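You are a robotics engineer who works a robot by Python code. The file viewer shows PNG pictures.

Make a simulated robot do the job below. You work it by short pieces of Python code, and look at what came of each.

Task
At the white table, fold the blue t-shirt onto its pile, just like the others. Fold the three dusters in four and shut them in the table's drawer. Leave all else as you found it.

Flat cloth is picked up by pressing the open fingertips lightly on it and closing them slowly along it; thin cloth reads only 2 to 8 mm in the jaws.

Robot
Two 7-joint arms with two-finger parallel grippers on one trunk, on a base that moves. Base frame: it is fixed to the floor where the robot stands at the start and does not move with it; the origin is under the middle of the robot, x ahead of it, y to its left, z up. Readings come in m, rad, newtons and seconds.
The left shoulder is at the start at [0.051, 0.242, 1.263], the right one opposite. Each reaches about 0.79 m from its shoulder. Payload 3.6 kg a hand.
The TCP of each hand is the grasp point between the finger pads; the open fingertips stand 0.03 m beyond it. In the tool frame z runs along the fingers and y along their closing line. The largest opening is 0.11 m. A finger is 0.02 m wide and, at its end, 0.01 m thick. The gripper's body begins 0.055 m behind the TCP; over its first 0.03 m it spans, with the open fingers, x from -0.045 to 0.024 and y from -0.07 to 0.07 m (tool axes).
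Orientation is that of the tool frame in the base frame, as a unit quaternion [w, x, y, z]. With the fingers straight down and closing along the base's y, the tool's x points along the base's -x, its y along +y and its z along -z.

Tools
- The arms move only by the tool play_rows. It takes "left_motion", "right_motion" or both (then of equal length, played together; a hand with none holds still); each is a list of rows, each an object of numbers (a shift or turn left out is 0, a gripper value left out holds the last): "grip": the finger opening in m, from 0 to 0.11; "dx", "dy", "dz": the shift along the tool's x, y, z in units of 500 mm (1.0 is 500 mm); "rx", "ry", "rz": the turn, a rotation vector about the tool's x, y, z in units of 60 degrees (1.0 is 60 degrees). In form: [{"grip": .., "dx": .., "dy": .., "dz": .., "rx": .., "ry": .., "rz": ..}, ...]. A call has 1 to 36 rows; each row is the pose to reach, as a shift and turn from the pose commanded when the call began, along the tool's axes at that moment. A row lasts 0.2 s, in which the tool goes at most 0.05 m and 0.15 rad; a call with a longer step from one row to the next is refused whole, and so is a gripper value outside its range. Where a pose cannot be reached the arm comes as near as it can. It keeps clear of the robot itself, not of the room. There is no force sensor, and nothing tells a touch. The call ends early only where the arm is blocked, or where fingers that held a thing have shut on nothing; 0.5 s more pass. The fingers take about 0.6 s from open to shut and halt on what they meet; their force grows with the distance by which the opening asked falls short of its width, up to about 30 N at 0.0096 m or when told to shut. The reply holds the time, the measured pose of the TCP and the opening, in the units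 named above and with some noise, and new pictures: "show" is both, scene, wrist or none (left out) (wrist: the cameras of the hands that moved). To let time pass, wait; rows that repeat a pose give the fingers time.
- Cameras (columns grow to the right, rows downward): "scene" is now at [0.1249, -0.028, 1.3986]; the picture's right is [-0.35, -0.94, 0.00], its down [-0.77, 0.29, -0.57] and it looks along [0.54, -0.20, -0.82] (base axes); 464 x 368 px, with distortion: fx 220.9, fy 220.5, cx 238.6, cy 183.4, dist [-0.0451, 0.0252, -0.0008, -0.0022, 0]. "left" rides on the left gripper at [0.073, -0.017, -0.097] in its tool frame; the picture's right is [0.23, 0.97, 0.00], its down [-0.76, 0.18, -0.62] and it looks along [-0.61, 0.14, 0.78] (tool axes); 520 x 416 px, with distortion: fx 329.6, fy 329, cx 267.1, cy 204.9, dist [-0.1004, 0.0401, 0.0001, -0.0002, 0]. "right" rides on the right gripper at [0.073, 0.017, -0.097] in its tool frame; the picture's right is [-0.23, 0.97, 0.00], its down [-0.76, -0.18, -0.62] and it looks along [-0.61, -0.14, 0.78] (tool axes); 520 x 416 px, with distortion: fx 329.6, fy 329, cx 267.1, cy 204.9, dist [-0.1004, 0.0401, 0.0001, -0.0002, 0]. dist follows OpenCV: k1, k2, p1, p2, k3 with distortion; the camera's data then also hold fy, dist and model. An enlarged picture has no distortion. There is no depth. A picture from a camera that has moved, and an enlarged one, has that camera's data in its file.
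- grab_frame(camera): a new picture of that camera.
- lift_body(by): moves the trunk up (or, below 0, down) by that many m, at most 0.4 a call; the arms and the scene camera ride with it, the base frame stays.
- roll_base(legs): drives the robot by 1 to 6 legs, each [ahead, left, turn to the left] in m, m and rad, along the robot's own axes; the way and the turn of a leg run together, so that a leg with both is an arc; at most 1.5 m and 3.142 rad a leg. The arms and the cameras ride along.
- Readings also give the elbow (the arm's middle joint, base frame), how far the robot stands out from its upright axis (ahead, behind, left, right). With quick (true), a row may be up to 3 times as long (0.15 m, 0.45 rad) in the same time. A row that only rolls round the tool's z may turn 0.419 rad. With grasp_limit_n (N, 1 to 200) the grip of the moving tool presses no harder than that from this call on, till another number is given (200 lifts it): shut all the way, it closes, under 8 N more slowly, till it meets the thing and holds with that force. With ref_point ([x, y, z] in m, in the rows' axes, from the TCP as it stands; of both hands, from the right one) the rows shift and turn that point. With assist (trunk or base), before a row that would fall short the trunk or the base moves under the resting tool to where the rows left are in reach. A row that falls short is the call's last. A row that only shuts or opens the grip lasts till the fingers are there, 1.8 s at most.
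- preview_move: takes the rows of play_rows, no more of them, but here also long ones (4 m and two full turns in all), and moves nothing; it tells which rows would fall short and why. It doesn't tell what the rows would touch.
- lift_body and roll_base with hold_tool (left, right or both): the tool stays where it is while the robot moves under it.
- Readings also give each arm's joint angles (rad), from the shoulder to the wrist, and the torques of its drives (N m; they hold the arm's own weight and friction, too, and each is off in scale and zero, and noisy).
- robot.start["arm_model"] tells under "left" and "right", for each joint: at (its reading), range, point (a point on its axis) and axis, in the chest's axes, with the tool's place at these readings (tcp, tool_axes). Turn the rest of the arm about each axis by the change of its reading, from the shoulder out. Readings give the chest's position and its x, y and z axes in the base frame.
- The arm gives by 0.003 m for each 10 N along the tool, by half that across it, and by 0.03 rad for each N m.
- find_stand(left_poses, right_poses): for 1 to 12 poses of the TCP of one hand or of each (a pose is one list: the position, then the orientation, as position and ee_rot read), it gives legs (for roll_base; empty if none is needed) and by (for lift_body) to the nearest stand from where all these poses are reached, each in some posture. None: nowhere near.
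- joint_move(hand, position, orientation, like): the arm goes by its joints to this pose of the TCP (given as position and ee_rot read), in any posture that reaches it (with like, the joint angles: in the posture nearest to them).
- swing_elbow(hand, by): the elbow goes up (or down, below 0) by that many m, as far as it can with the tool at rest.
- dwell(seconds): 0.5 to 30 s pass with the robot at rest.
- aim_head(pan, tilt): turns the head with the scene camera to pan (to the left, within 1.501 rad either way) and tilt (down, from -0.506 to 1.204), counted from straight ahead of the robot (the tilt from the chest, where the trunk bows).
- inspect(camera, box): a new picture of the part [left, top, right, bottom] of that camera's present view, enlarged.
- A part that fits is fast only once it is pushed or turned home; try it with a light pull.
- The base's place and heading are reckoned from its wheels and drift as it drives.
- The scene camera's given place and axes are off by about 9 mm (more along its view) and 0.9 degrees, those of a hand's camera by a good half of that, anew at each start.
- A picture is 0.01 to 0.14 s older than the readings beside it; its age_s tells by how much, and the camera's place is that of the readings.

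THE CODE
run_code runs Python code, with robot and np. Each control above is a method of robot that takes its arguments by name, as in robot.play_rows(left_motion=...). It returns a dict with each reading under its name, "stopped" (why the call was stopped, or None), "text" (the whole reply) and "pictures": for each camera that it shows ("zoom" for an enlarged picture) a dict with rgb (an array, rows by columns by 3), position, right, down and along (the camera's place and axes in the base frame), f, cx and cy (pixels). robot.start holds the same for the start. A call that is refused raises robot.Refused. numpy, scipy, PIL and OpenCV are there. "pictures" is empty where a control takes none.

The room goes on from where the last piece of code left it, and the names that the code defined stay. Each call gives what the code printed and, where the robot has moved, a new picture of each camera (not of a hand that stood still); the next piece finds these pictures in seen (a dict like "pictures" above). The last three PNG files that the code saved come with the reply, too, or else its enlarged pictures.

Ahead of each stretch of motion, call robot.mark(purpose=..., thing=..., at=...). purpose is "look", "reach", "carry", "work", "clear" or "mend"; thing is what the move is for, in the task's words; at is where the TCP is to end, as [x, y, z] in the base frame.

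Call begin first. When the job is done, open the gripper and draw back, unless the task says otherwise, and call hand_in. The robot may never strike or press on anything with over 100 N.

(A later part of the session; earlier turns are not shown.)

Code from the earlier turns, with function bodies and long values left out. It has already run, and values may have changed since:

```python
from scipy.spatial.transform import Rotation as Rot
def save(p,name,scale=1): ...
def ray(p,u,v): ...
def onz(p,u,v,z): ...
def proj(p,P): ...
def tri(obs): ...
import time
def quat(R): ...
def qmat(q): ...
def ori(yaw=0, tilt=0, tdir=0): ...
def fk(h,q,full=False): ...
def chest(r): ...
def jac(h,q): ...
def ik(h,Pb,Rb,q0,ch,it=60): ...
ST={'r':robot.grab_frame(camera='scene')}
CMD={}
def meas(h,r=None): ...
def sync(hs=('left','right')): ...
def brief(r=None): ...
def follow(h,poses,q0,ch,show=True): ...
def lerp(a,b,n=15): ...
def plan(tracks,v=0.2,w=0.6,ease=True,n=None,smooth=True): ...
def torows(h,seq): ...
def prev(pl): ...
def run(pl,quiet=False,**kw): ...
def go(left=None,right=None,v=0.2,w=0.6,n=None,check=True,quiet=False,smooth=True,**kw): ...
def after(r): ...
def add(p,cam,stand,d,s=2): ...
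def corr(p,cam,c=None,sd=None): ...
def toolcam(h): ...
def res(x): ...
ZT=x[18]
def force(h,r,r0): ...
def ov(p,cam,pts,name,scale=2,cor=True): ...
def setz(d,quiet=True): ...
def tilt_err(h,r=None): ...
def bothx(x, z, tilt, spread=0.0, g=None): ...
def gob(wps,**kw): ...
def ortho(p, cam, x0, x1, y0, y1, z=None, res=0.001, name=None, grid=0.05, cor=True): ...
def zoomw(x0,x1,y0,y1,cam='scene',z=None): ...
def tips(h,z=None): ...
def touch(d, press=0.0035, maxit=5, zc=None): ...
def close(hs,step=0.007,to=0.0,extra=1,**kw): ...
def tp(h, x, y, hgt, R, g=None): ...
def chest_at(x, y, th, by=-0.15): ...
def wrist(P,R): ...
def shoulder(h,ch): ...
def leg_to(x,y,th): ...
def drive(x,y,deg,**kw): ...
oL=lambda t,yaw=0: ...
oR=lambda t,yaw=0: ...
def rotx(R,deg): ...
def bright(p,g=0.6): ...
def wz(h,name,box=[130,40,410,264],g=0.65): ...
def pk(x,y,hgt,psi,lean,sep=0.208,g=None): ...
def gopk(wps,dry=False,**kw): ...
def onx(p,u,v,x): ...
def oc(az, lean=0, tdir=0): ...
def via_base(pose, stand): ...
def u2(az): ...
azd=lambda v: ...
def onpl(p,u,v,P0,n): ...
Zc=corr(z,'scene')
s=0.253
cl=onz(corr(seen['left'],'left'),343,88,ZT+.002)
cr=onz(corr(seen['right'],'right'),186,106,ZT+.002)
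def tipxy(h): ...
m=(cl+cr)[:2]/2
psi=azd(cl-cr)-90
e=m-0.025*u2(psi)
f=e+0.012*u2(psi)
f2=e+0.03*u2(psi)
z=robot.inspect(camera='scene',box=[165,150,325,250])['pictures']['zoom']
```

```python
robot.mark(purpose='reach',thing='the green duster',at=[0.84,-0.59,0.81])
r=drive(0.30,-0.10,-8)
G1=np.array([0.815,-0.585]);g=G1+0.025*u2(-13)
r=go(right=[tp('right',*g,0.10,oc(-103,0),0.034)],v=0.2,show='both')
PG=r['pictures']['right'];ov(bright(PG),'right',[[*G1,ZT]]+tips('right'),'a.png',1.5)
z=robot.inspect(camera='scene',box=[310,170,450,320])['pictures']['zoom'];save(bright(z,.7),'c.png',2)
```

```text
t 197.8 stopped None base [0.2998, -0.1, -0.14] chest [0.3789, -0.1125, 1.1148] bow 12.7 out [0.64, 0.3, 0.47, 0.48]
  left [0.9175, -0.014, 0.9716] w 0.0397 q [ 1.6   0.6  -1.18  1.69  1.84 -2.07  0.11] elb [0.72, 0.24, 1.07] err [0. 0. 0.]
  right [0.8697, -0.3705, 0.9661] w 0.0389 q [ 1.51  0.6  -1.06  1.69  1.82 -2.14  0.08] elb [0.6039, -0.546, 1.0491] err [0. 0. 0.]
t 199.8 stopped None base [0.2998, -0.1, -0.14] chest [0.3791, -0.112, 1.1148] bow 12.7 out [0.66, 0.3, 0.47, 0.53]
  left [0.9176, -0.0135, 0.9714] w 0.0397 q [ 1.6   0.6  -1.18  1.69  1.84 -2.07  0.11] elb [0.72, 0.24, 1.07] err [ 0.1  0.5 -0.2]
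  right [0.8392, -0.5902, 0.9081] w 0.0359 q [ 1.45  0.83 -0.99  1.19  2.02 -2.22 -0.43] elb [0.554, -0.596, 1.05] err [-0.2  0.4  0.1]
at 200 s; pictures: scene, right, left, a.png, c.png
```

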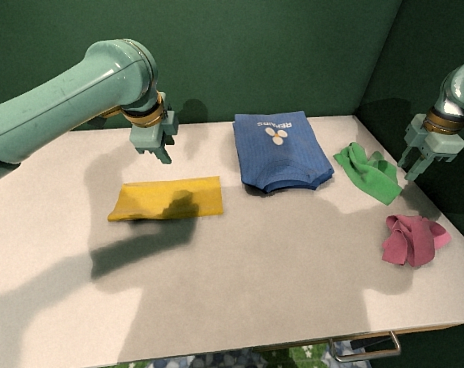

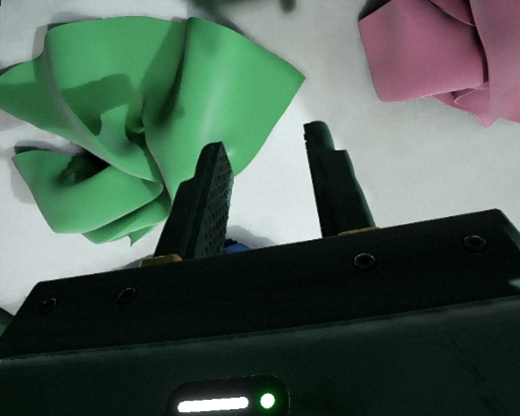

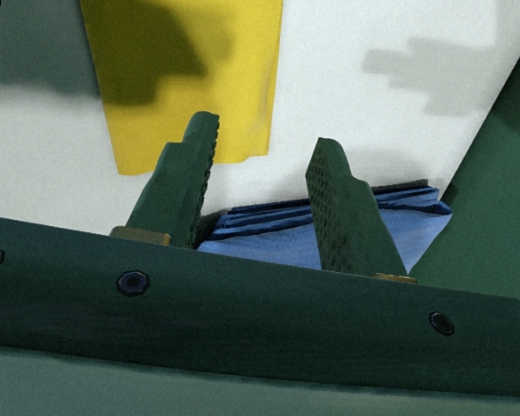

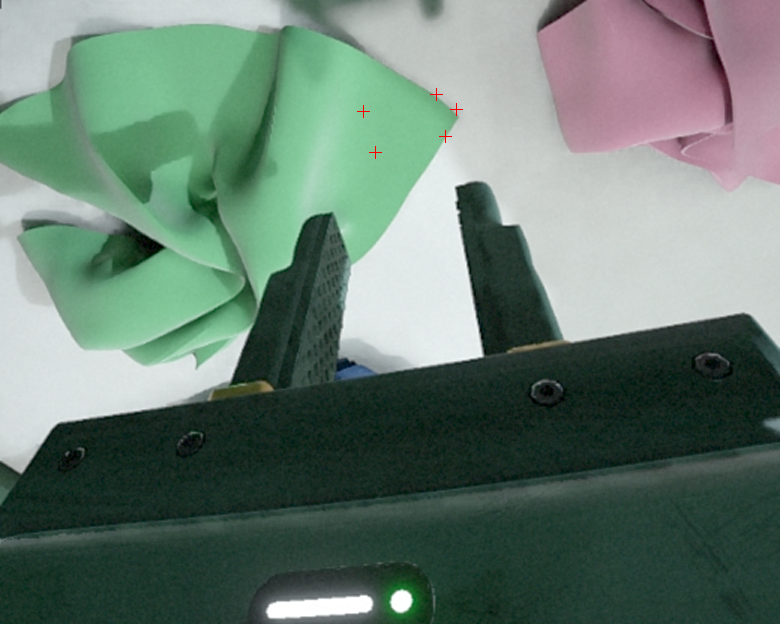

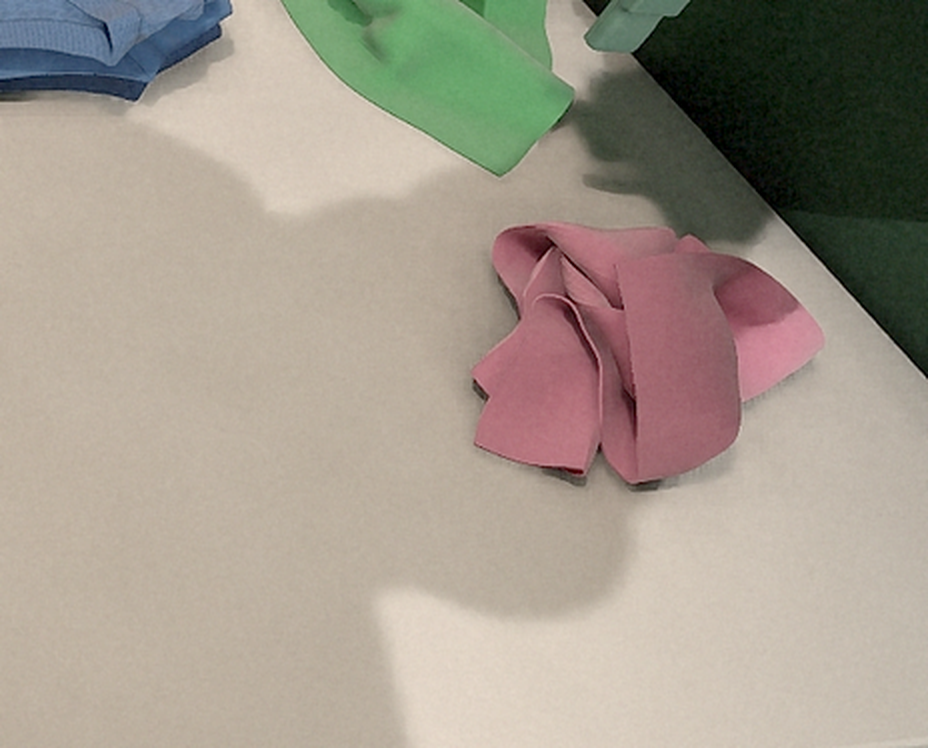

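```python
G1=onz(corr(PG,'right'),458/1.5,117/1.5,ZT+.002)[:2];g=G1+0.027*u2(-13);print(G1,g)
robot.mark(purpose='reach',thing='the green duster',at=[*g,0.81])
r=go(right=[tp('right',*g,0.01,oc(-103,0),0.034)],v=0.13,quiet=True)
touch({'right':None},zc={'right':0.8075})
robot.mark(purpose='work',thing='the green duster',at=[*g,0.81])
r=close(['right'],step=0.006)
wz('right','b.png');
def elbow_est(h,pl,ch=None):
    ch=ch or chest(ST['r']);S_=shoulder(h,ch);ys=[]
    for P,R,_ in pl[h]:
        Wp=wrist(P,R);d=np.linalg.norm(Wp-S_);u=(Wp-S_)/d;a=(0.313**2-0.29**2+d*d)/(2*d);rr=np.sqrt(max(0.313**2-a*a,0))
        ys.append(round((S_+u*a)[1]-rr*np.sqrt(1-u[1]**2),3))
    return ys
Rw=[tp('right',0.88,-0.585,0.12,oc(-103,5,-15)),tp('right',0.92,-0.565,0.26,oc(-103,20,-15)),tp('right',0.90,-0.51,0.42,oc(-100,45,-10)),tp('right',0.84,-0.22,0.50,oc(-90,62,5))]
pl=plan({'right':Rw});print(elbow_est('right',pl),prev(pl))
```

```text
[ 0.8156 -0.5816] [ 0.8419 -0.5877]
touch {'right': (0.8067, np.float64(0.0027))}
t 214.4 stopped None base [0.2998, -0.1, -0.14] chest [0.3788, -0.1118, 1.1148] bow 12.7 out [0.66, 0.3, 0.47, 0.52]
  left [0.9174, -0.0134, 0.9716] w 0.0397 q [ 1.6   0.6  -1.18  1.69  1.84 -2.07  0.11] elb [0.72, 0.24, 1.07] err [-0.1  0.6  0. ]
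  right [0.8418, -0.5868, 0.8066] w 0.0024 q [ 1.26  0.76 -0.96  1.1   1.76 -1.94 -0.64] elb [0.5511, -0.581, 1.003] err [-0.1  0.9  2.6]
[np.float64(-0.594), np.float64(-0.594), np.float64(-0.593), np.float64(-0.589), np.float64(-0.589), np.float64(-0.586), np.float64(-0.583), np.float64(-0.583), np.float64(-0.589), np.float64(-0.594), np.float64(-0.598), np.float64(-0.602), np.float64(-0.602), np.float64(-0.6), np.float64(-0.594), np.float64(-0.586), np.float64(-0.574), np.float64(-0.557), np.float64(-0.535), np.float64(-0.514), np.float64(-0.503)] every row is in reach
at 214 s; pictures: scene, right, b.png
```

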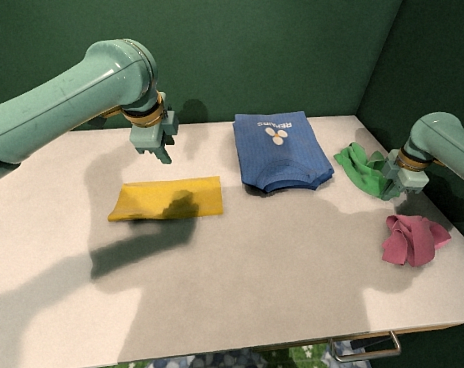

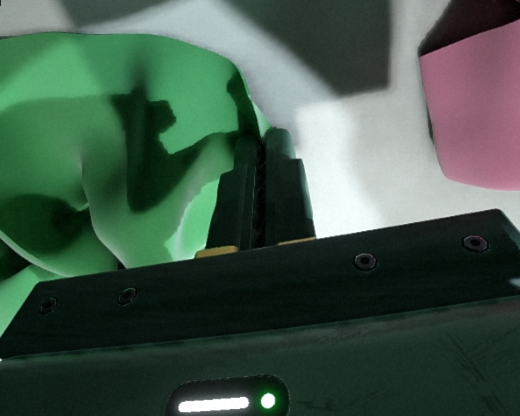

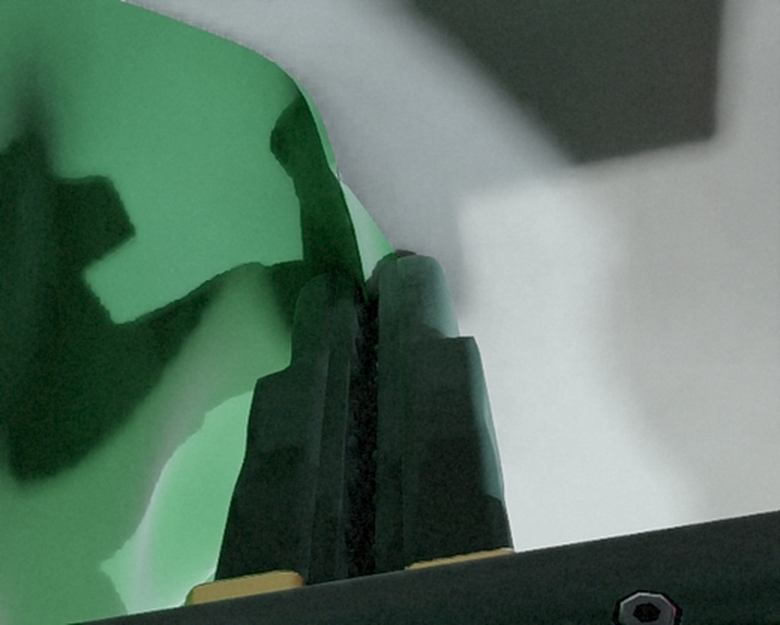

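```python
def ofc(az,pitch,cam=-1,roll=0):
    # fingers toward azimuth az, pitch deg below level; camera below (-1) or above (+1)
    a,p=np.radians(az),np.radians(pitch)
    zt=np.array([np.cos(a)*np.cos(p),np.sin(a)*np.cos(p),-np.sin(p)]);xt=cam*np.array([np.cos(a)*np.sin(p),np.sin(a)*np.sin(p),np.cos(p)])
    return np.stack([xt,np.cross(zt,xt),zt],1)@Rot.from_euler('z',roll,degrees=True).as_matrix()
Lf=tp('left',0.82,0.07,0.26,ofc(-58,25),0.08)
LL=lerp(CMD['left'],Lf,5);Lw=[(p,R,0.05+0.01*i) for i,(p,R) in enumerate(LL)]
robot.mark(purpose='carry',thing='the green duster',at=list(Rw[-1][0]))
r=go(left=Lw,right=Rw,v=0.18,w=0.6)
r=drive(0.22,0.04,-1.5)
```

```text
t 219.6 stopped None base [0.2998, -0.1001, -0.14] chest [0.3789, -0.1119, 1.115] bow 12.7 out [0.56, 0.3, 0.62, 0.4]
  left [0.8062, 0.0935, 1.0564] w 0.079 q [ 0.92  1.6  -0.61  2.27  2.14 -0.61 -0.22] elb [0.4981, 0.431, 1.1201] err [0.6 0.4 0.2]
  right [0.8138, -0.2209, 1.2923] w 0.0024 q [ 2.14  0.36 -1.01  1.85  1.79 -2.18  0.37] elb [0.6271, -0.4792, 1.2267] err [0.2 1.4 0.2]
t 221.6 stopped None base [0.2176, 0.04, -0.032] chest [0.298, 0.0375, 1.1151] bow 12.7 out [0.56, 0.33, 0.62, 0.4]
  left [0.699, 0.2896, 1.0565] w 0.079 q [ 0.92  1.61 -0.61  2.27  2.15 -0.59 -0.24] elb [0.3549, 0.5902, 1.1219] err [0. 0. 0.]
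  right [0.7427, -0.0226, 1.2923] w 0.0024 q [ 2.13  0.36 -1.01  1.85  1.79 -2.18  0.37] elb [0.586, -0.3, 1.2269] err [0. 0. 0.]
at 222 s; pictures: scene, right, left
```

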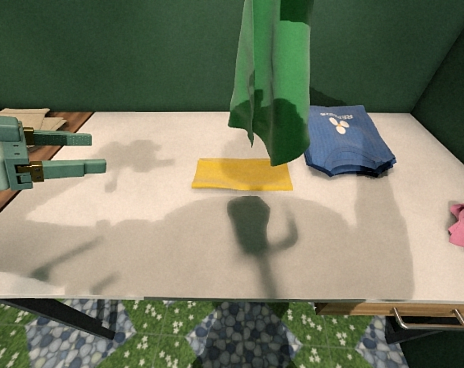

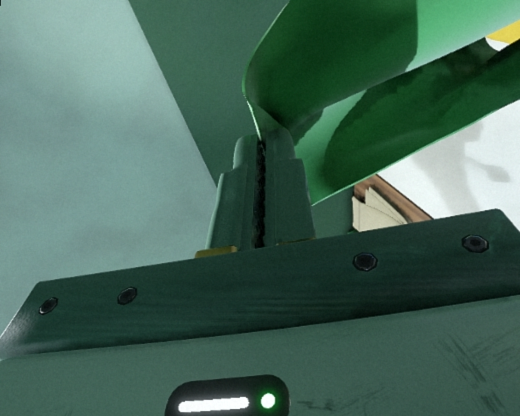

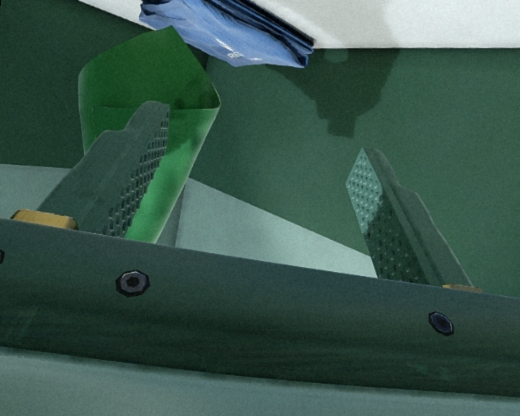

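```python
za_=robot.inspect(camera='scene',box=[160,0,385,180])['pictures']['zoom'];save(bright(za_,.6),'a.png',2)
zb_=robot.inspect(camera='left',box=[20,0,320,250])['pictures']['zoom'];save(bright(zb_,.55),'b.png',1.7)
zc_=robot.inspect(camera='right',box=[220,0,520,240])['pictures']['zoom'];save(bright(zc_,.6),'c.png',1.5)
```

```text
at 226 s; pictures: a.png, b.png, c.png
```

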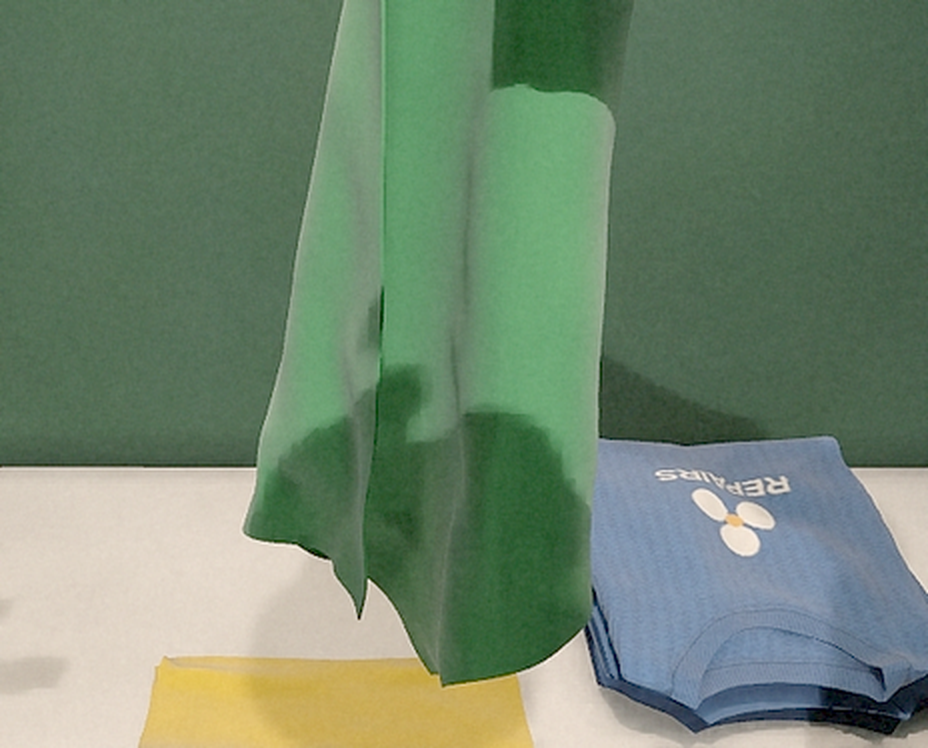

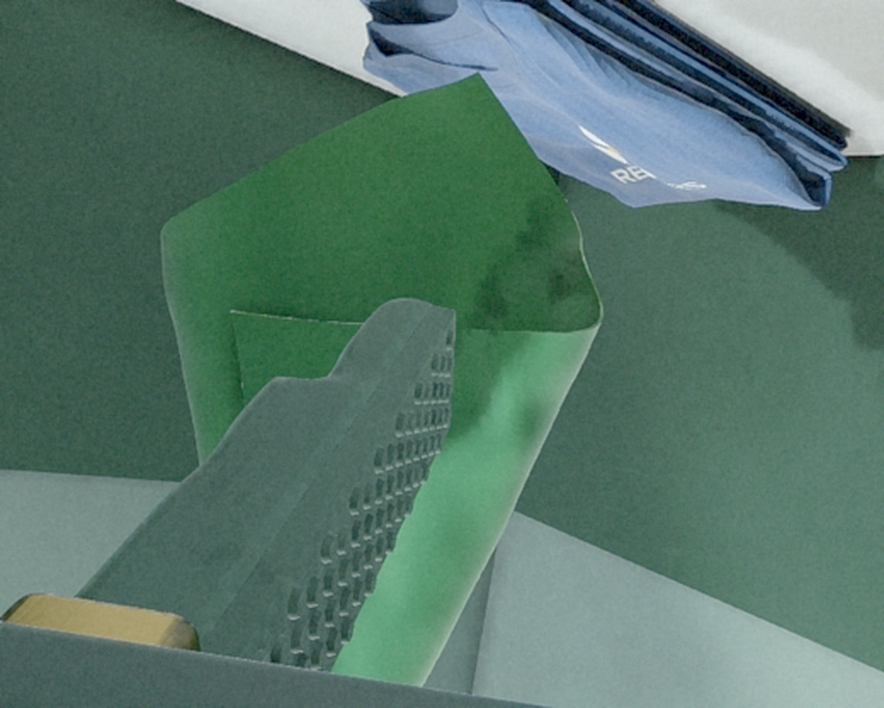

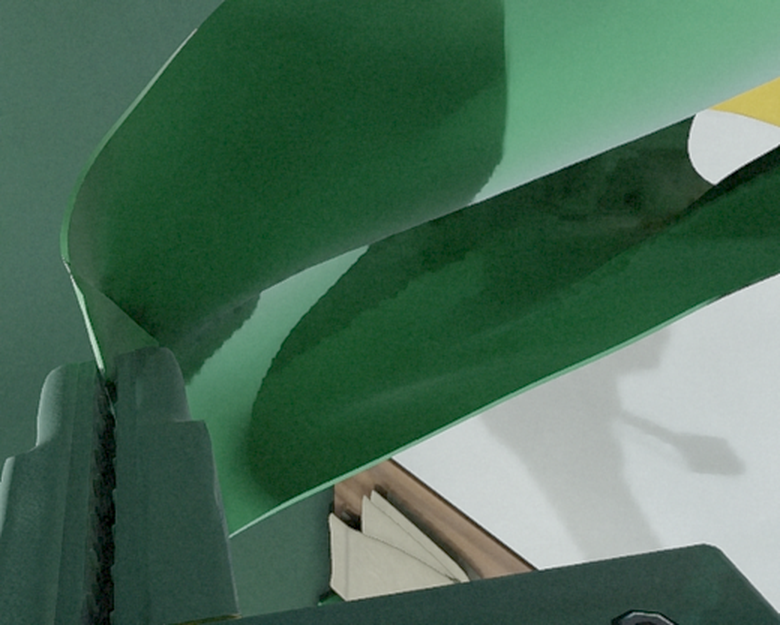

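```python
Sa=corr(za_,'scene');Lb=corr(zb_,'left')
print('corner',tri([(Sa,360/2,618/2),(Lb,231/1.7,311/1.7)]))
print('bottom',tri([(Sa,441/2,686/2),(Lb,479/1.7,73/1.7)]))
print('fold',tri([(Sa,246/2,532/2),(Lb,600/1.7,322/1.7)]))
print('mid',tri([(Sa,333/2,560/2),(Lb,362/1.7,323/1.7)]))
print('rightfold',tri([(Sa,589/2,622/2),(Lb,162/1.7,232/1.7)]))
print(tipxy('right'),Sa['position'],Lb['position'])
```

```text
corner (array([0.7144, 0.0151, 1.0442]), [array([-1.6, -7.5]), array([-6.9, -9.7])])
bottom (array([ 0.8171, -0.0393,  0.921 ]), [array([-1.5, -9.4]), array([ -8.6, -15.4])])
fold (array([0.8273, 0.0691, 1.0177]), [array([-3.4, -9.2]), array([ -6.4, -14. ])])
mid (array([0.7573, 0.0245, 1.0408]), [array([-1.2, -4.8]), array([-3.7, -6.4])])
rightfold (array([ 0.7186, -0.083 ,  1.0267]), [array([0.2, 2.1]), array([1.8, 2.3])])
[ 0.7686 -0.0174  1.2782] [0.4227 0.0331 1.2608] [0.6217 0.3651 1.038 ]
at 226 s; pictures: none, as the robot has not moved
```

```python
def tipP(P,R,g=None): return (np.array(P)-R[:,2]*0.03,R,g)
def Rz(d): return Rot.from_euler('z',d,degrees=True).as_matrix()
t0=tipxy('right');off=Rz(-18)@(np.array([0.714,0.015,1.044])-t0)
t1=np.array([0.85,0.04,t0[2]]);c1=t1+off;print(c1)
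Rl=ofc(-14,15)
pre=c1-Rl[:,2]*0.07+np.array([0,0,0.02])
Lw=[tipP(pre+[-0.03,0.09,0.01],ofc(-30,18),0.07),tipP(pre,Rl,0.07)]
Rw=[tipP((t0+t1)/2,Rz(-9)@CMD['right'][1]),tipP(t1,Rz(-18)@CMD['right'][1])]
robot.mark(purpose='reach',thing='the green duster',at=list(Lw[-1][0]))
r=go(left=Lw,right=Rw,v=0.11,w=0.4)
r=robot.dwell(seconds=1.5);ST['r']=r
za_=robot.inspect(camera='scene',box=[110,0,335,180])['pictures']['zoom'];save(bright(za_,.6),'a.png',2)
zb_=robot.inspect(camera='left',box=[100,0,440,272])['pictures']['zoom'];save(bright(zb_,.55),'b.png',1.7)
```

```text
[0.808  0.0877 1.044 ]
PREVIEW: left hand would fall short: row 5, 6, 7, 8, 9, 10, 11, 12 (row 5: joint 4 at its end (1 is at the shoulder); short by 0.015 m and 0.07 rad; another posture of the arm reaches the last pose; with assist the robot looks for a place from which the rows are in reach)
Traceback (most recent call last):
  File "code72", line 11, in <module>
    r=go(left=Lw,right=Rw,v=0.11,w=0.4)
  File "code9", line 53, in go
    if 'short' in t and 'would fall short' in t: print('PREVIEW:',t);raise RuntimeError('would fall short')
                                                                     ^^^^^^^^^^^^^^^^^^^^^^^^^^^^^^^^^^^^^^
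RuntimeError: would fall short
at 226 s; pictures: scene
```

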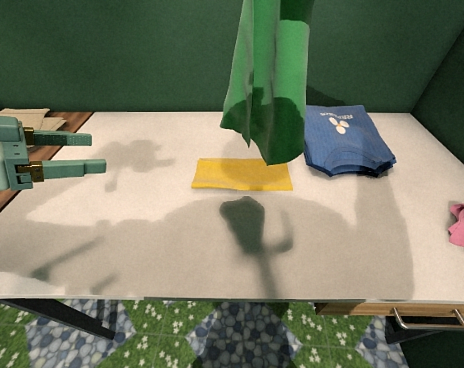

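```python
off=Rz(-22)@(np.array([0.714,0.015,1.044])-t0)
t1=np.array([0.89,0.03,t0[2]-0.02]);c1=t1+off;print(c1)
Rl=ofc(-20,15)
pre=c1-Rl[:,2]*0.07+np.array([0,0,0.02])
Lw=[tipP(pre+[-0.01,0.08,0.01],ofc(-34,18),0.07),tipP(pre,Rl,0.07)]
Rw=[tipP((t0+t1)/2,Rz(-11)@CMD['right'][1]),tipP(t1,Rz(-22)@CMD['right'][1])]
robot.mark(purpose='reach',thing='the green duster',at=list(Lw[-1][0]))
r=go(left=Lw,right=Rw,v=0.1,w=0.35)
r=robot.dwell(seconds=2);ST['r']=r
za_=robot.inspect(camera='scene',box=[110,0,335,180])['pictures']['zoom'];save(bright(za_,.6),'a.png',2)
zb_=robot.inspect(camera='left',box=[100,0,440,272])['pictures']['zoom'];save(bright(zb_,.55),'b.png',1.7)
```

```text
[0.8515 0.0805 1.024 ]
t 228.7 stopped None base [0.2175, 0.04, -0.032] chest [0.2984, 0.0372, 1.115] bow 12.7 out [0.68, 0.33, 0.46, 0.3]
  left [0.7607, 0.1129, 1.0698] w 0.0708 q [ 1.17  0.56 -0.87  2.36  0.77 -1.75  1.46] elb [0.5631, 0.4182, 0.9649] err [ 0.  -0.6 -0.1]
  right [0.8642, 0.0345, 1.2721] w 0.0024 q [ 2.16 -0.04 -1.21  1.14  1.42 -2.09  0.35] elb [0.598, -0.1719, 1.2319] err [ 0.2 -0.4 -0.2]
at 231 s; pictures: scene, right, left, a.png, b.png
```

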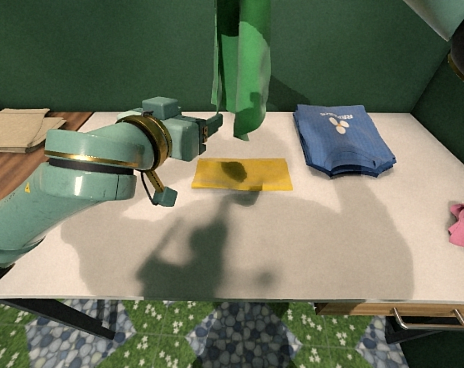

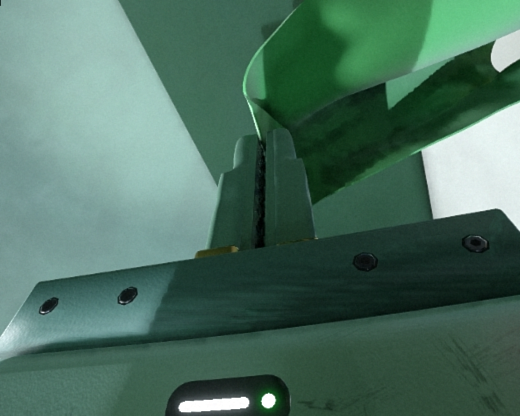

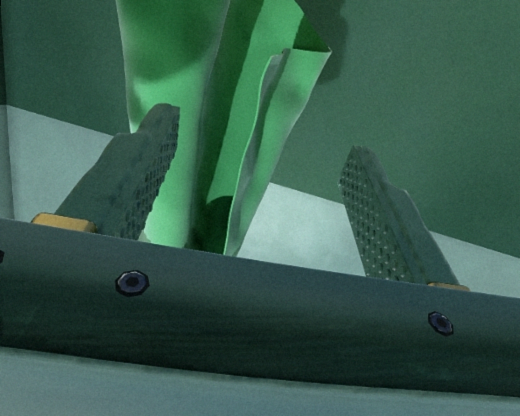

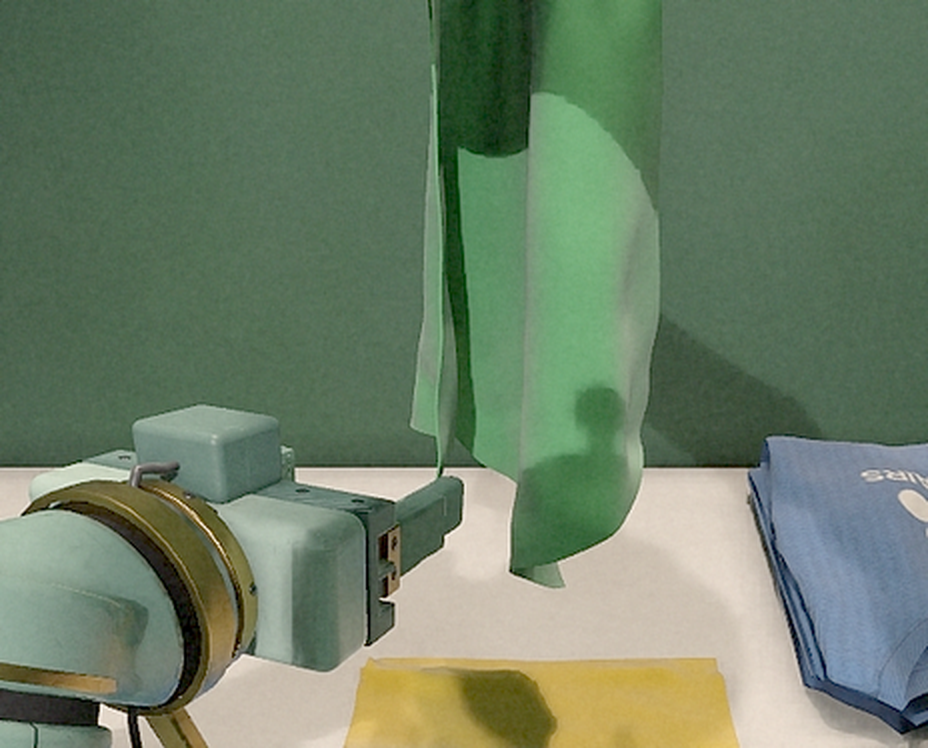

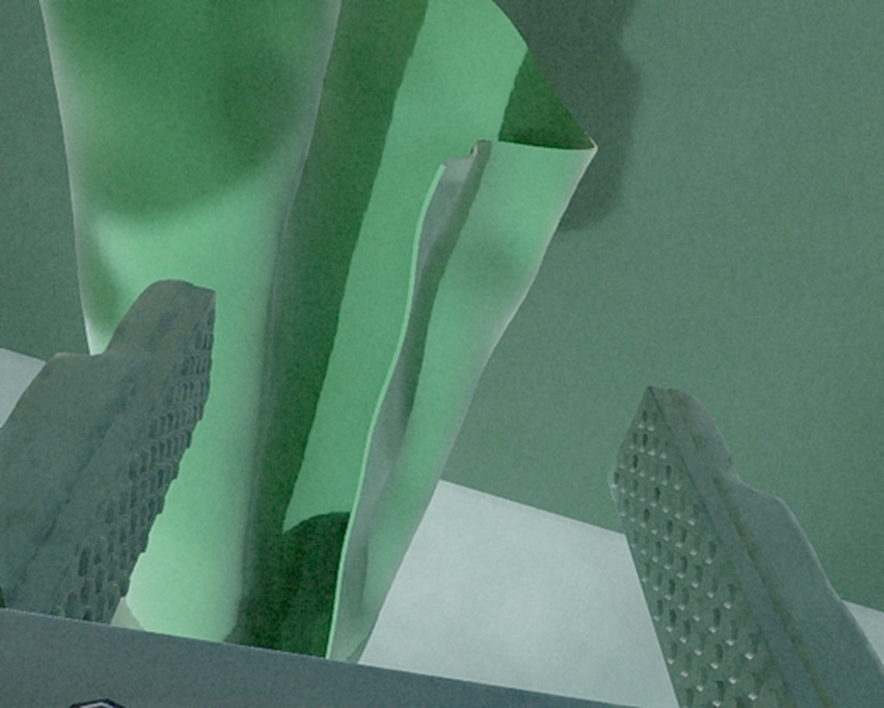

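```python
Sa=corr(za_,'scene');Lb=corr(zb_,'left')
c,e=tri([(Sa,440/2,477/2),(Lb,442/1.7,165/1.7)]);print('corner',c,e)
print('fold',tri([(Sa,412/2,427/2),(Lb,597/1.7,147/1.7)]))
P,R=meas('left');print('in tool',R.T@(c-P), 'dist to grip',np.linalg.norm(c-tipxy('right')))
fr=[]
for i in range(4):
    fr.append(bright(robot.grab_frame(camera='left')['pictures']['left'])['rgb'][:260,130:400]);time.sleep(0.25)
save(np.hstack(fr),'a.png')
```

```text
corner [0.8551 0.0746 1.0255] [array([-2.5, -2. ]), array([-5.5, -6.7])]
fold (array([0.9466, 0.0969, 1.0078]), [array([-1.8, -1.1]), array([-3.1, -3.5])])
in tool [ 0.0161 -0.0038  0.11  ] dist to grip 0.23938082917283612
at 231 s; pictures: a.png
```

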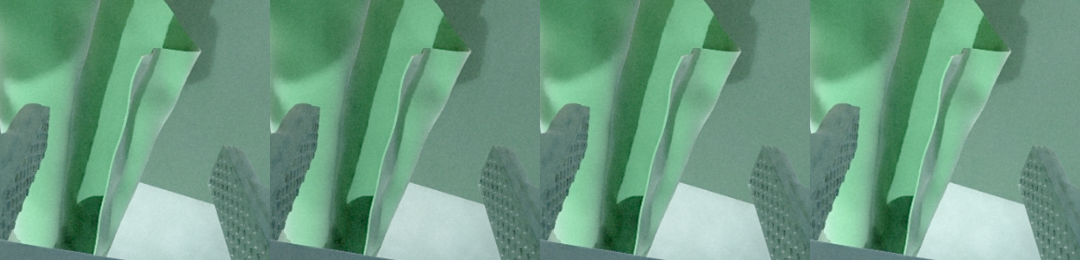

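```python
Rl=ofc(-8,13);Lb0=Lb
r=go(left=[(c-Rl@np.array([0.018,0,0.04]),Rl,0.055)],v=0.08,w=0.3)
za_=robot.inspect(camera='scene',box=[170,60,290,156])['pictures']['zoom'];save(bright(za_,.6),'a.png',2)
zb_=robot.inspect(camera='left',box=[100,0,440,272])['pictures']['zoom'];save(bright(zb_,.55),'b.png',1.7)
```

```text
t 233.1 stopped None base [0.2175, 0.04, -0.032] chest [0.2983, 0.0372, 1.1152] bow 12.7 out [0.68, 0.33, 0.39, 0.3]
  left [0.8214, 0.0789, 1.0513] w 0.0555 q [ 1.2   0.34 -0.98  2.06  0.49 -1.79  1.55] elb [0.585, 0.3533, 0.9548] err [ 0.9 -0.6 -0.7]
  right [0.864, 0.0344, 1.2721] w 0.0024 q [ 2.15 -0.04 -1.21  1.15  1.42 -2.09  0.35] elb [0.598, -0.172, 1.232] err [ 0.  -0.5 -0.2]
at 233 s; pictures: scene, left, a.png, b.png
```

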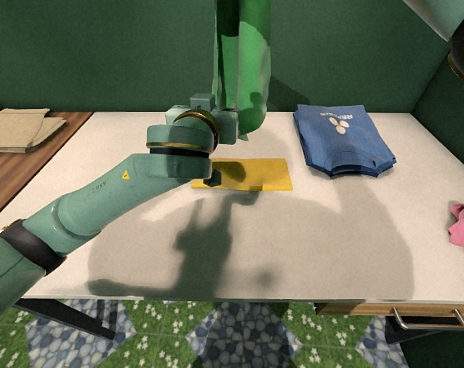

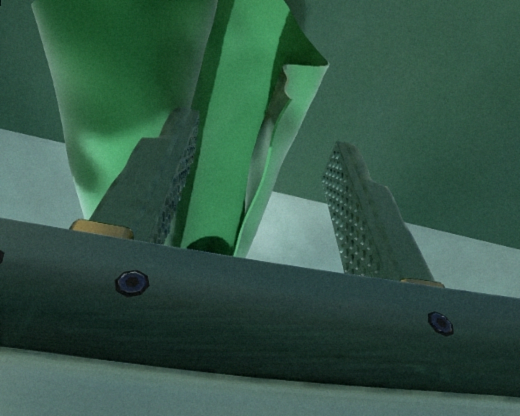

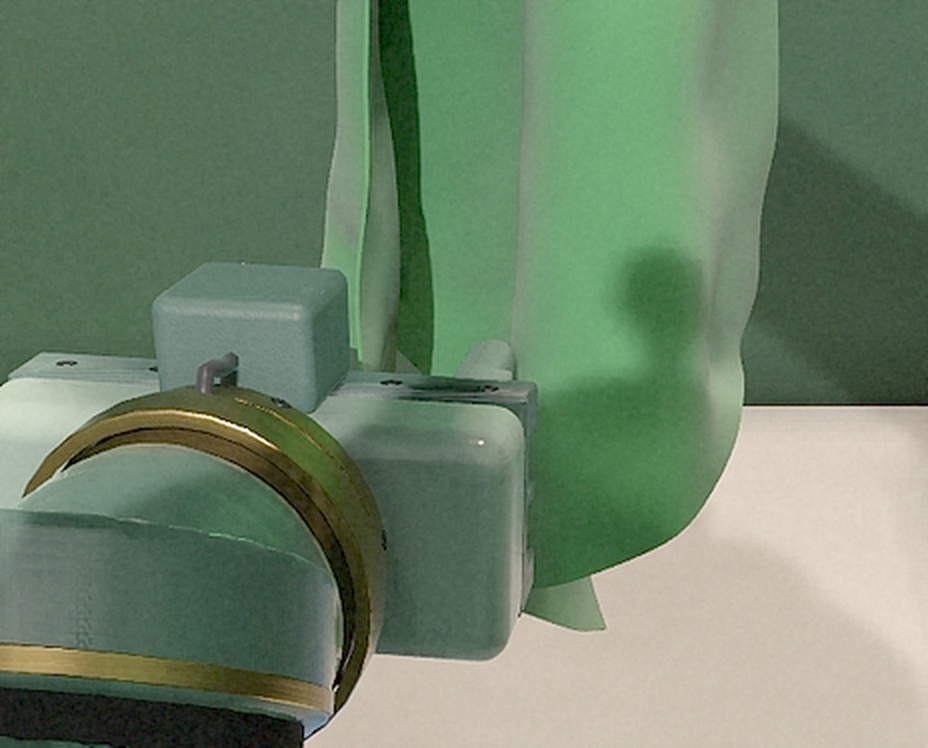

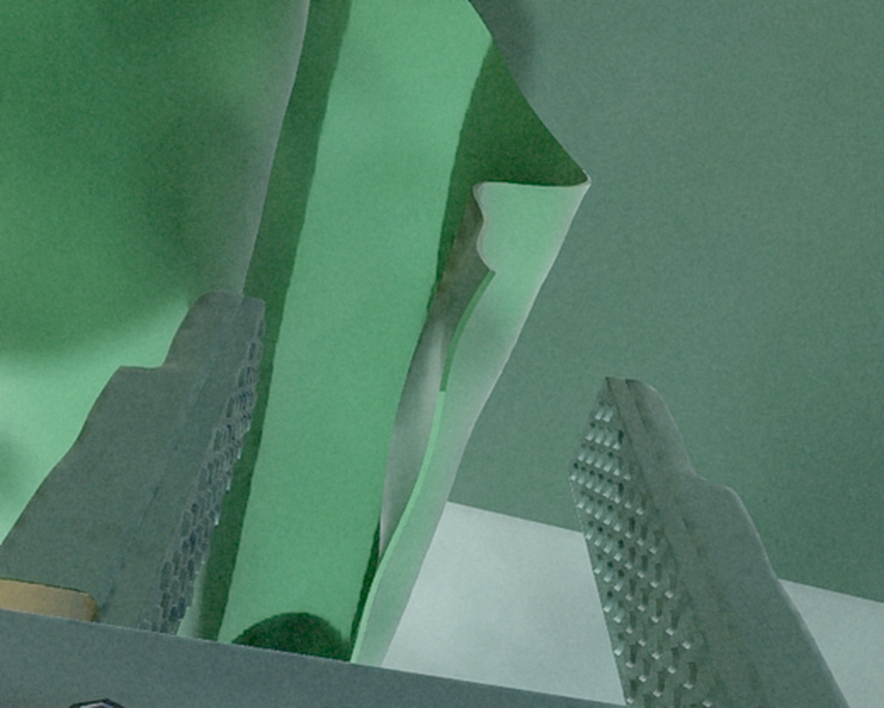

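```python
Lb=corr(zb_,'left')
c2,e=tri([(Lb0,442/1.7,165/1.7),(Lb,494/1.7,272/1.7)]);print(c2,e)
c3,e=tri([(Lb0,442/1.7,165/1.7),(Lb,494/1.7,272/1.7),(Sa,440/2,477/2)]);print(c3,e)
P,R=meas('left');print(R.T@(c2-P),R.T@(c3-P))
```

```text
[0.8483 0.0799 1.0264] [array([ 2.2, -3. ]), array([-3.2,  4.2])]
[0.8532 0.0768 1.0258] [array([-1.8, -5. ]), array([-13.6,  -2.8]), array([-4.6, -1.3])]
[0.0183 0.0049 0.0314] [0.0176 0.0024 0.0367]
at 233 s; pictures: none, as the robot has not moved
```

```python
P,R=CMD['left']
robot.mark(purpose='reach',thing='the green duster',at=list(P+R@np.array([0.001,0.002,0.03])))
r=go(left=[(P+R@np.array([0.001,0.002,0.03]),R,0.035)],v=0.06,quiet=True)
r=close(['left'],step=0.012)
zb_=wz('left','b.png',[130,20,430,260])
```

```text
t 236.4 stopped None base [0.2176, 0.04, -0.032] chest [0.2983, 0.0371, 1.1152] bow 12.7 out [0.68, 0.33, 0.39, 0.3]
  left [0.8504, 0.0774, 1.0442] w 0.002 q [ 1.22  0.34 -0.99  1.95  0.46 -1.67  1.51] elb [0.589, 0.352, 0.962] err [ 0.9 -0.  -0.1]
  right [0.8641, 0.0342, 1.2721] w 0.0024 q [ 2.15 -0.04 -1.21  1.15  1.42 -2.09  0.35] elb [0.598, -0.172, 1.232] err [ 0.1 -0.7 -0.2]
at 236 s; pictures: scene, left, b.png
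```

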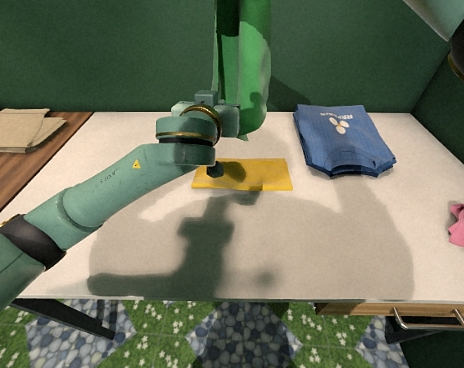

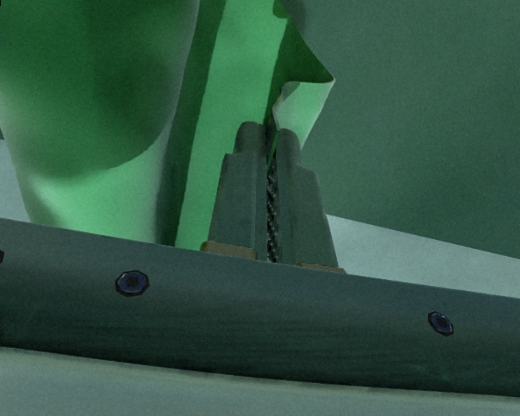

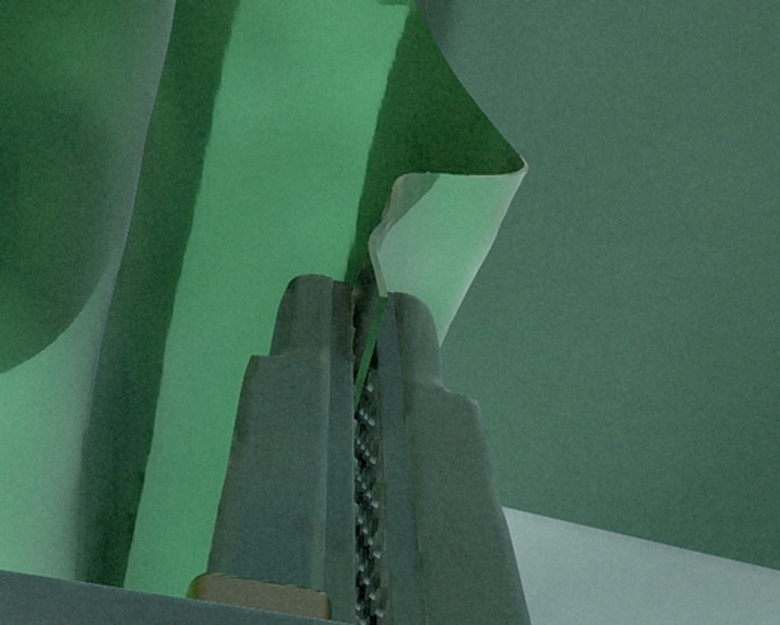

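```python
def pkd(x,y,hgt,psi,lean,sep,inR=0,yawR=0,inL=0,yawL=0,g=None):
    # like pk, with a turn of each hand in the cloth's plane (in) or about the vertical (yaw)
    u=u2(psi+90)*sep/2
    RL_=ori(psi-90+yawL,lean,psi)@Rot.from_euler('y',-inL,degrees=True).as_matrix()
    RR_=ori(psi+90+yawR,lean,psi)@Rot.from_euler('y',-inR,degrees=True).as_matrix()
    return tp('left',x+u[0],y+u[1],hgt,RL_,g),tp('right',x-u[0],y-u[1],hgt,RR_,g)
def god(wps,dry=False,**kw):
    W=[pkd(*w) for w in wps];d=dict(left=[w[0] for w in W],right=[w[1] for w in W])
    if dry: return print(prev(plan(d)))
    return go(**d,**kw)
Le,Re=pkd(0.76,0.04,0.35,-1.5,45,0.235,25)
print(Re[1][:,2])
tl,tr=tipxy('left'),tipxy('right');print(np.linalg.norm(tl-tr))
Lm=lerp(CMD['left'],Le,3)[0];Rm=lerp(CMD['right'],Re,3)[0]
Lm=tipP([0.82,0.14,1.08],Lm[1]);Rm=tipP([0.83,-0.03,1.22],Rm[1])
robot.mark(purpose='work',thing='the green duster',at=list(Le[0]))
r=go(left=[Lm,Le],right=[Rm,Re],v=0.12,w=0.5)
z=robot.inspect(camera='scene',box=[100,20,370,236])['pictures']['zoom'];save(bright(z,.7),'c.png',2)
```

```text
[ 0.6517  0.4057 -0.6409]
0.22517019936584867
t 240.4 stopped None base [0.2176, 0.04, -0.032] chest [0.2977, 0.0368, 1.1158] bow 12.6 out [0.55, 0.33, 0.47, 0.5]
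  left [0.7429, 0.1572, 1.1545] w 0.0019 q [ 1.98  0.6  -1.15  2.08  2.02 -2.33  0.61] elb [0.5928, 0.426, 1.1739] err [ 1.  -0.8 -0.2]
  right [0.7378, -0.0899, 1.1473] w 0.0024 q [ 1.67  0.7  -0.84  2.12  1.81 -1.87  0.12] elb [0.5589, -0.395, 1.1001] err [ 0.4 -0.3  0.1]
at 240 s; pictures: scene, right, left, c.png
```

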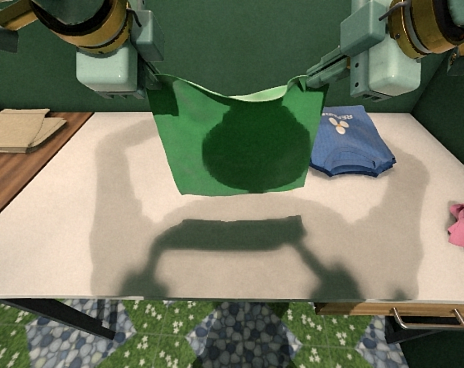

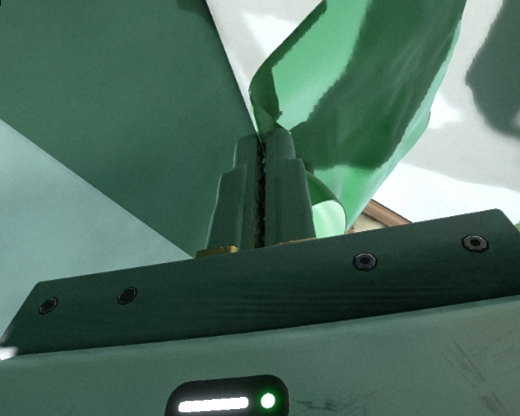

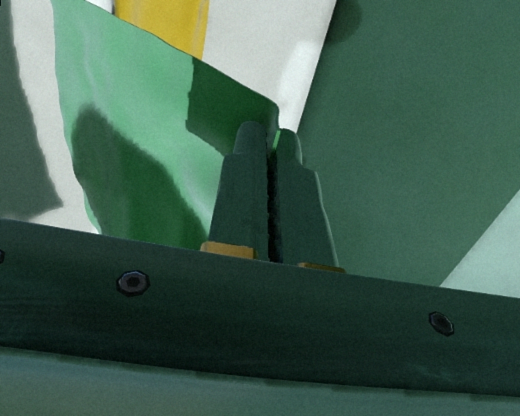

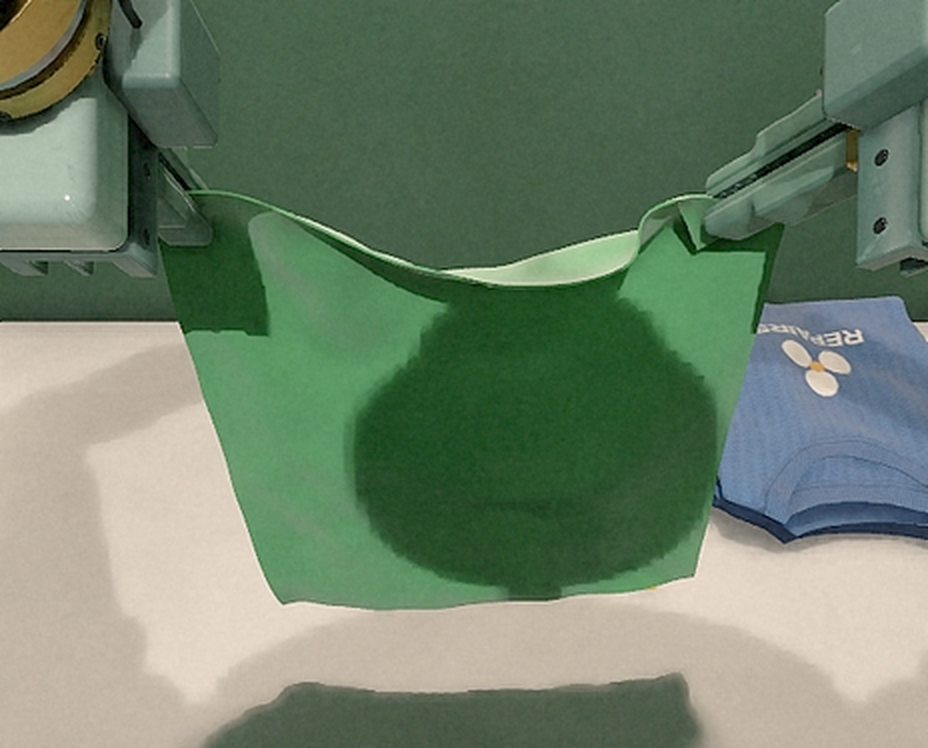

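```python
Zc=corr(z,'scene')
for x in (0.74,0.76,0.78):
    a=onx(Zc,282/2,603/2,x);b=onx(Zc,694/2,576/2,x);print(x,a,b,np.linalg.norm(a-b))
robot.mark(purpose='work',thing='the green duster',at=[0.6,0.17,1.1])
r=god([(0.60,0.043,0.31,-1.5,22,0.258,20)],v=0.09,w=0.3)
z=robot.inspect(camera='scene',box=[60,40,410,330])['pictures']['zoom'];save(bright(z,.7),'c.png',2)
```

```text
0.74 [0.74   0.1543 0.8955] [ 0.74   -0.1102  0.9127] 0.265096358666026
0.76 [0.76   0.162  0.8725] [ 0.76   -0.1192  0.8907] 0.281777697871584
0.78 [0.78   0.1696 0.8494] [ 0.78   -0.1282  0.8688] 0.29845903707714205
t 243.0 stopped None base [0.2176, 0.04, -0.032] chest [0.298, 0.0369, 1.1151] bow 12.7 out [0.4, 0.33, 0.49, 0.53]
  left [0.5913, 0.1709, 1.1211] w 0.0019 q [ 2.26  0.71 -1.27  2.34  2.66 -2.22  0.88] elb [0.5519, 0.454, 1.2348] err [-0.8 -1.3 -0.2]
  right [0.5852, -0.0962, 1.1138] w 0.0024 q [ 1.97  0.84 -1.01  2.41  2.42 -1.94  0.63] elb [0.5259, -0.426, 1.1661] err [-0.6 -0.3 -0.3]
at 243 s; pictures: scene, right, left, c.png
```

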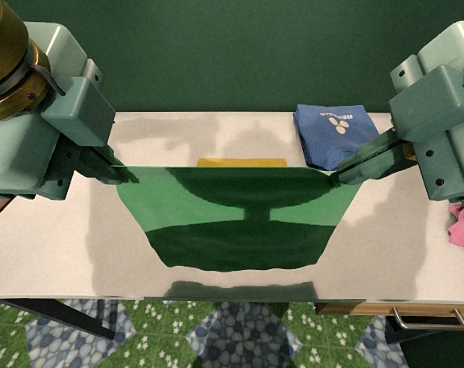

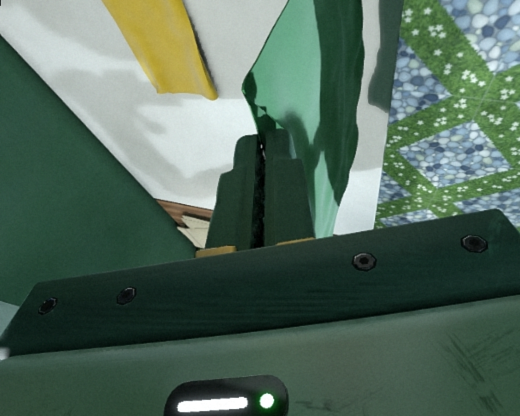

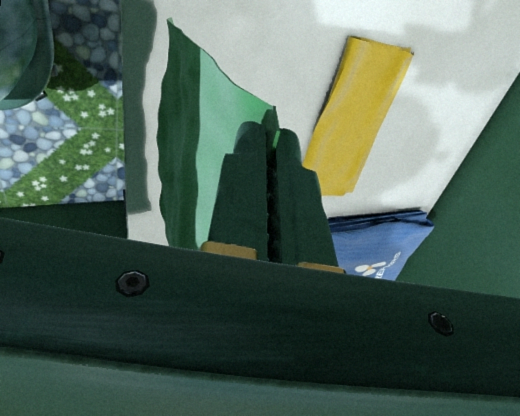

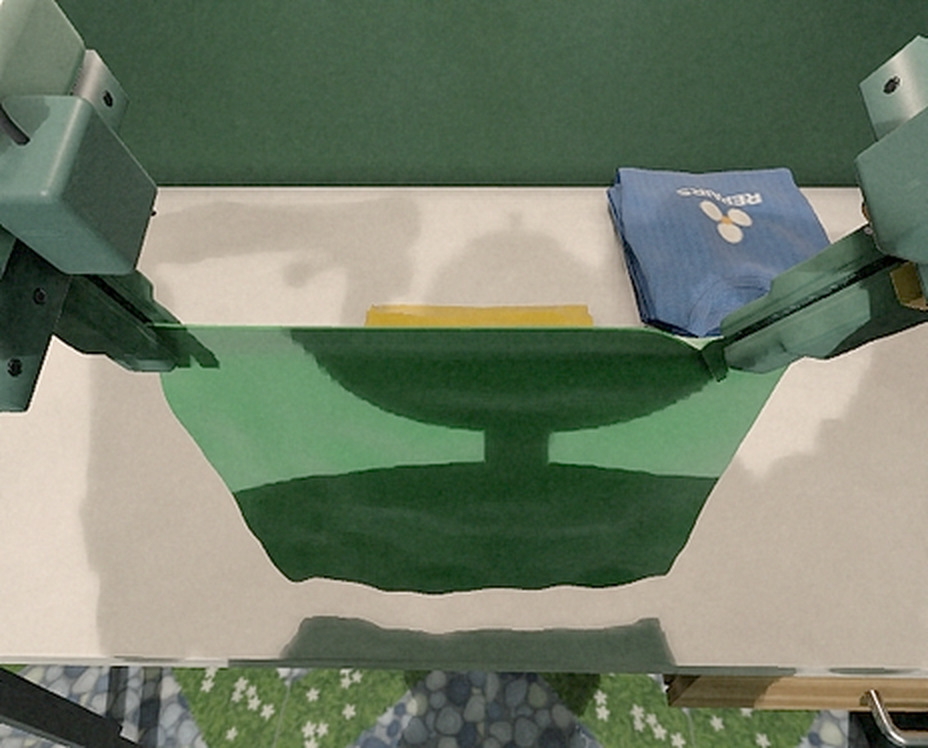

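```python
s=0.255
robot.mark(purpose='work',thing='the green duster',at=[0.8,0.17,0.92])
r=god([(0.595,0.043,0.285,-1.5,20,s,20),(0.665,0.041,0.238,-1.5,18,s,20),(0.80,0.038,0.108,-1.5,8,s,18,10)],v=0.11)
z=robot.inspect(camera='scene',box=[130,130,350,304])['pictures']['zoom'];save(bright(z,.7),'c.png',2)
ortho(bright(z,.8),'scene',0.56,0.9,-0.16,0.24,z=ZT+.001,res=0.0006,name='b.png');
```

```text
t 246.7 stopped None base [0.2175, 0.04, -0.032] chest [0.2984, 0.0369, 1.1155] bow 12.7 out [0.64, 0.33, 0.44, 0.46]
  left [0.7995, 0.1648, 0.9209] w 0.0019 q [ 1.52  0.5  -1.19  1.59  1.97 -2.16  0.18] elb [0.607, 0.3949, 1.0461] err [ 0.3 -0.8 -0.3]
  right [0.7947, -0.0983, 0.9138] w 0.0023 q [ 1.42  0.53 -1.06  1.55  1.98 -1.91 -0.26] elb [0.5739, -0.3481, 1.022] err [ 0.7  0.2 -0.7]
at 247 s; pictures: scene, right, left, c.png, b.png
```

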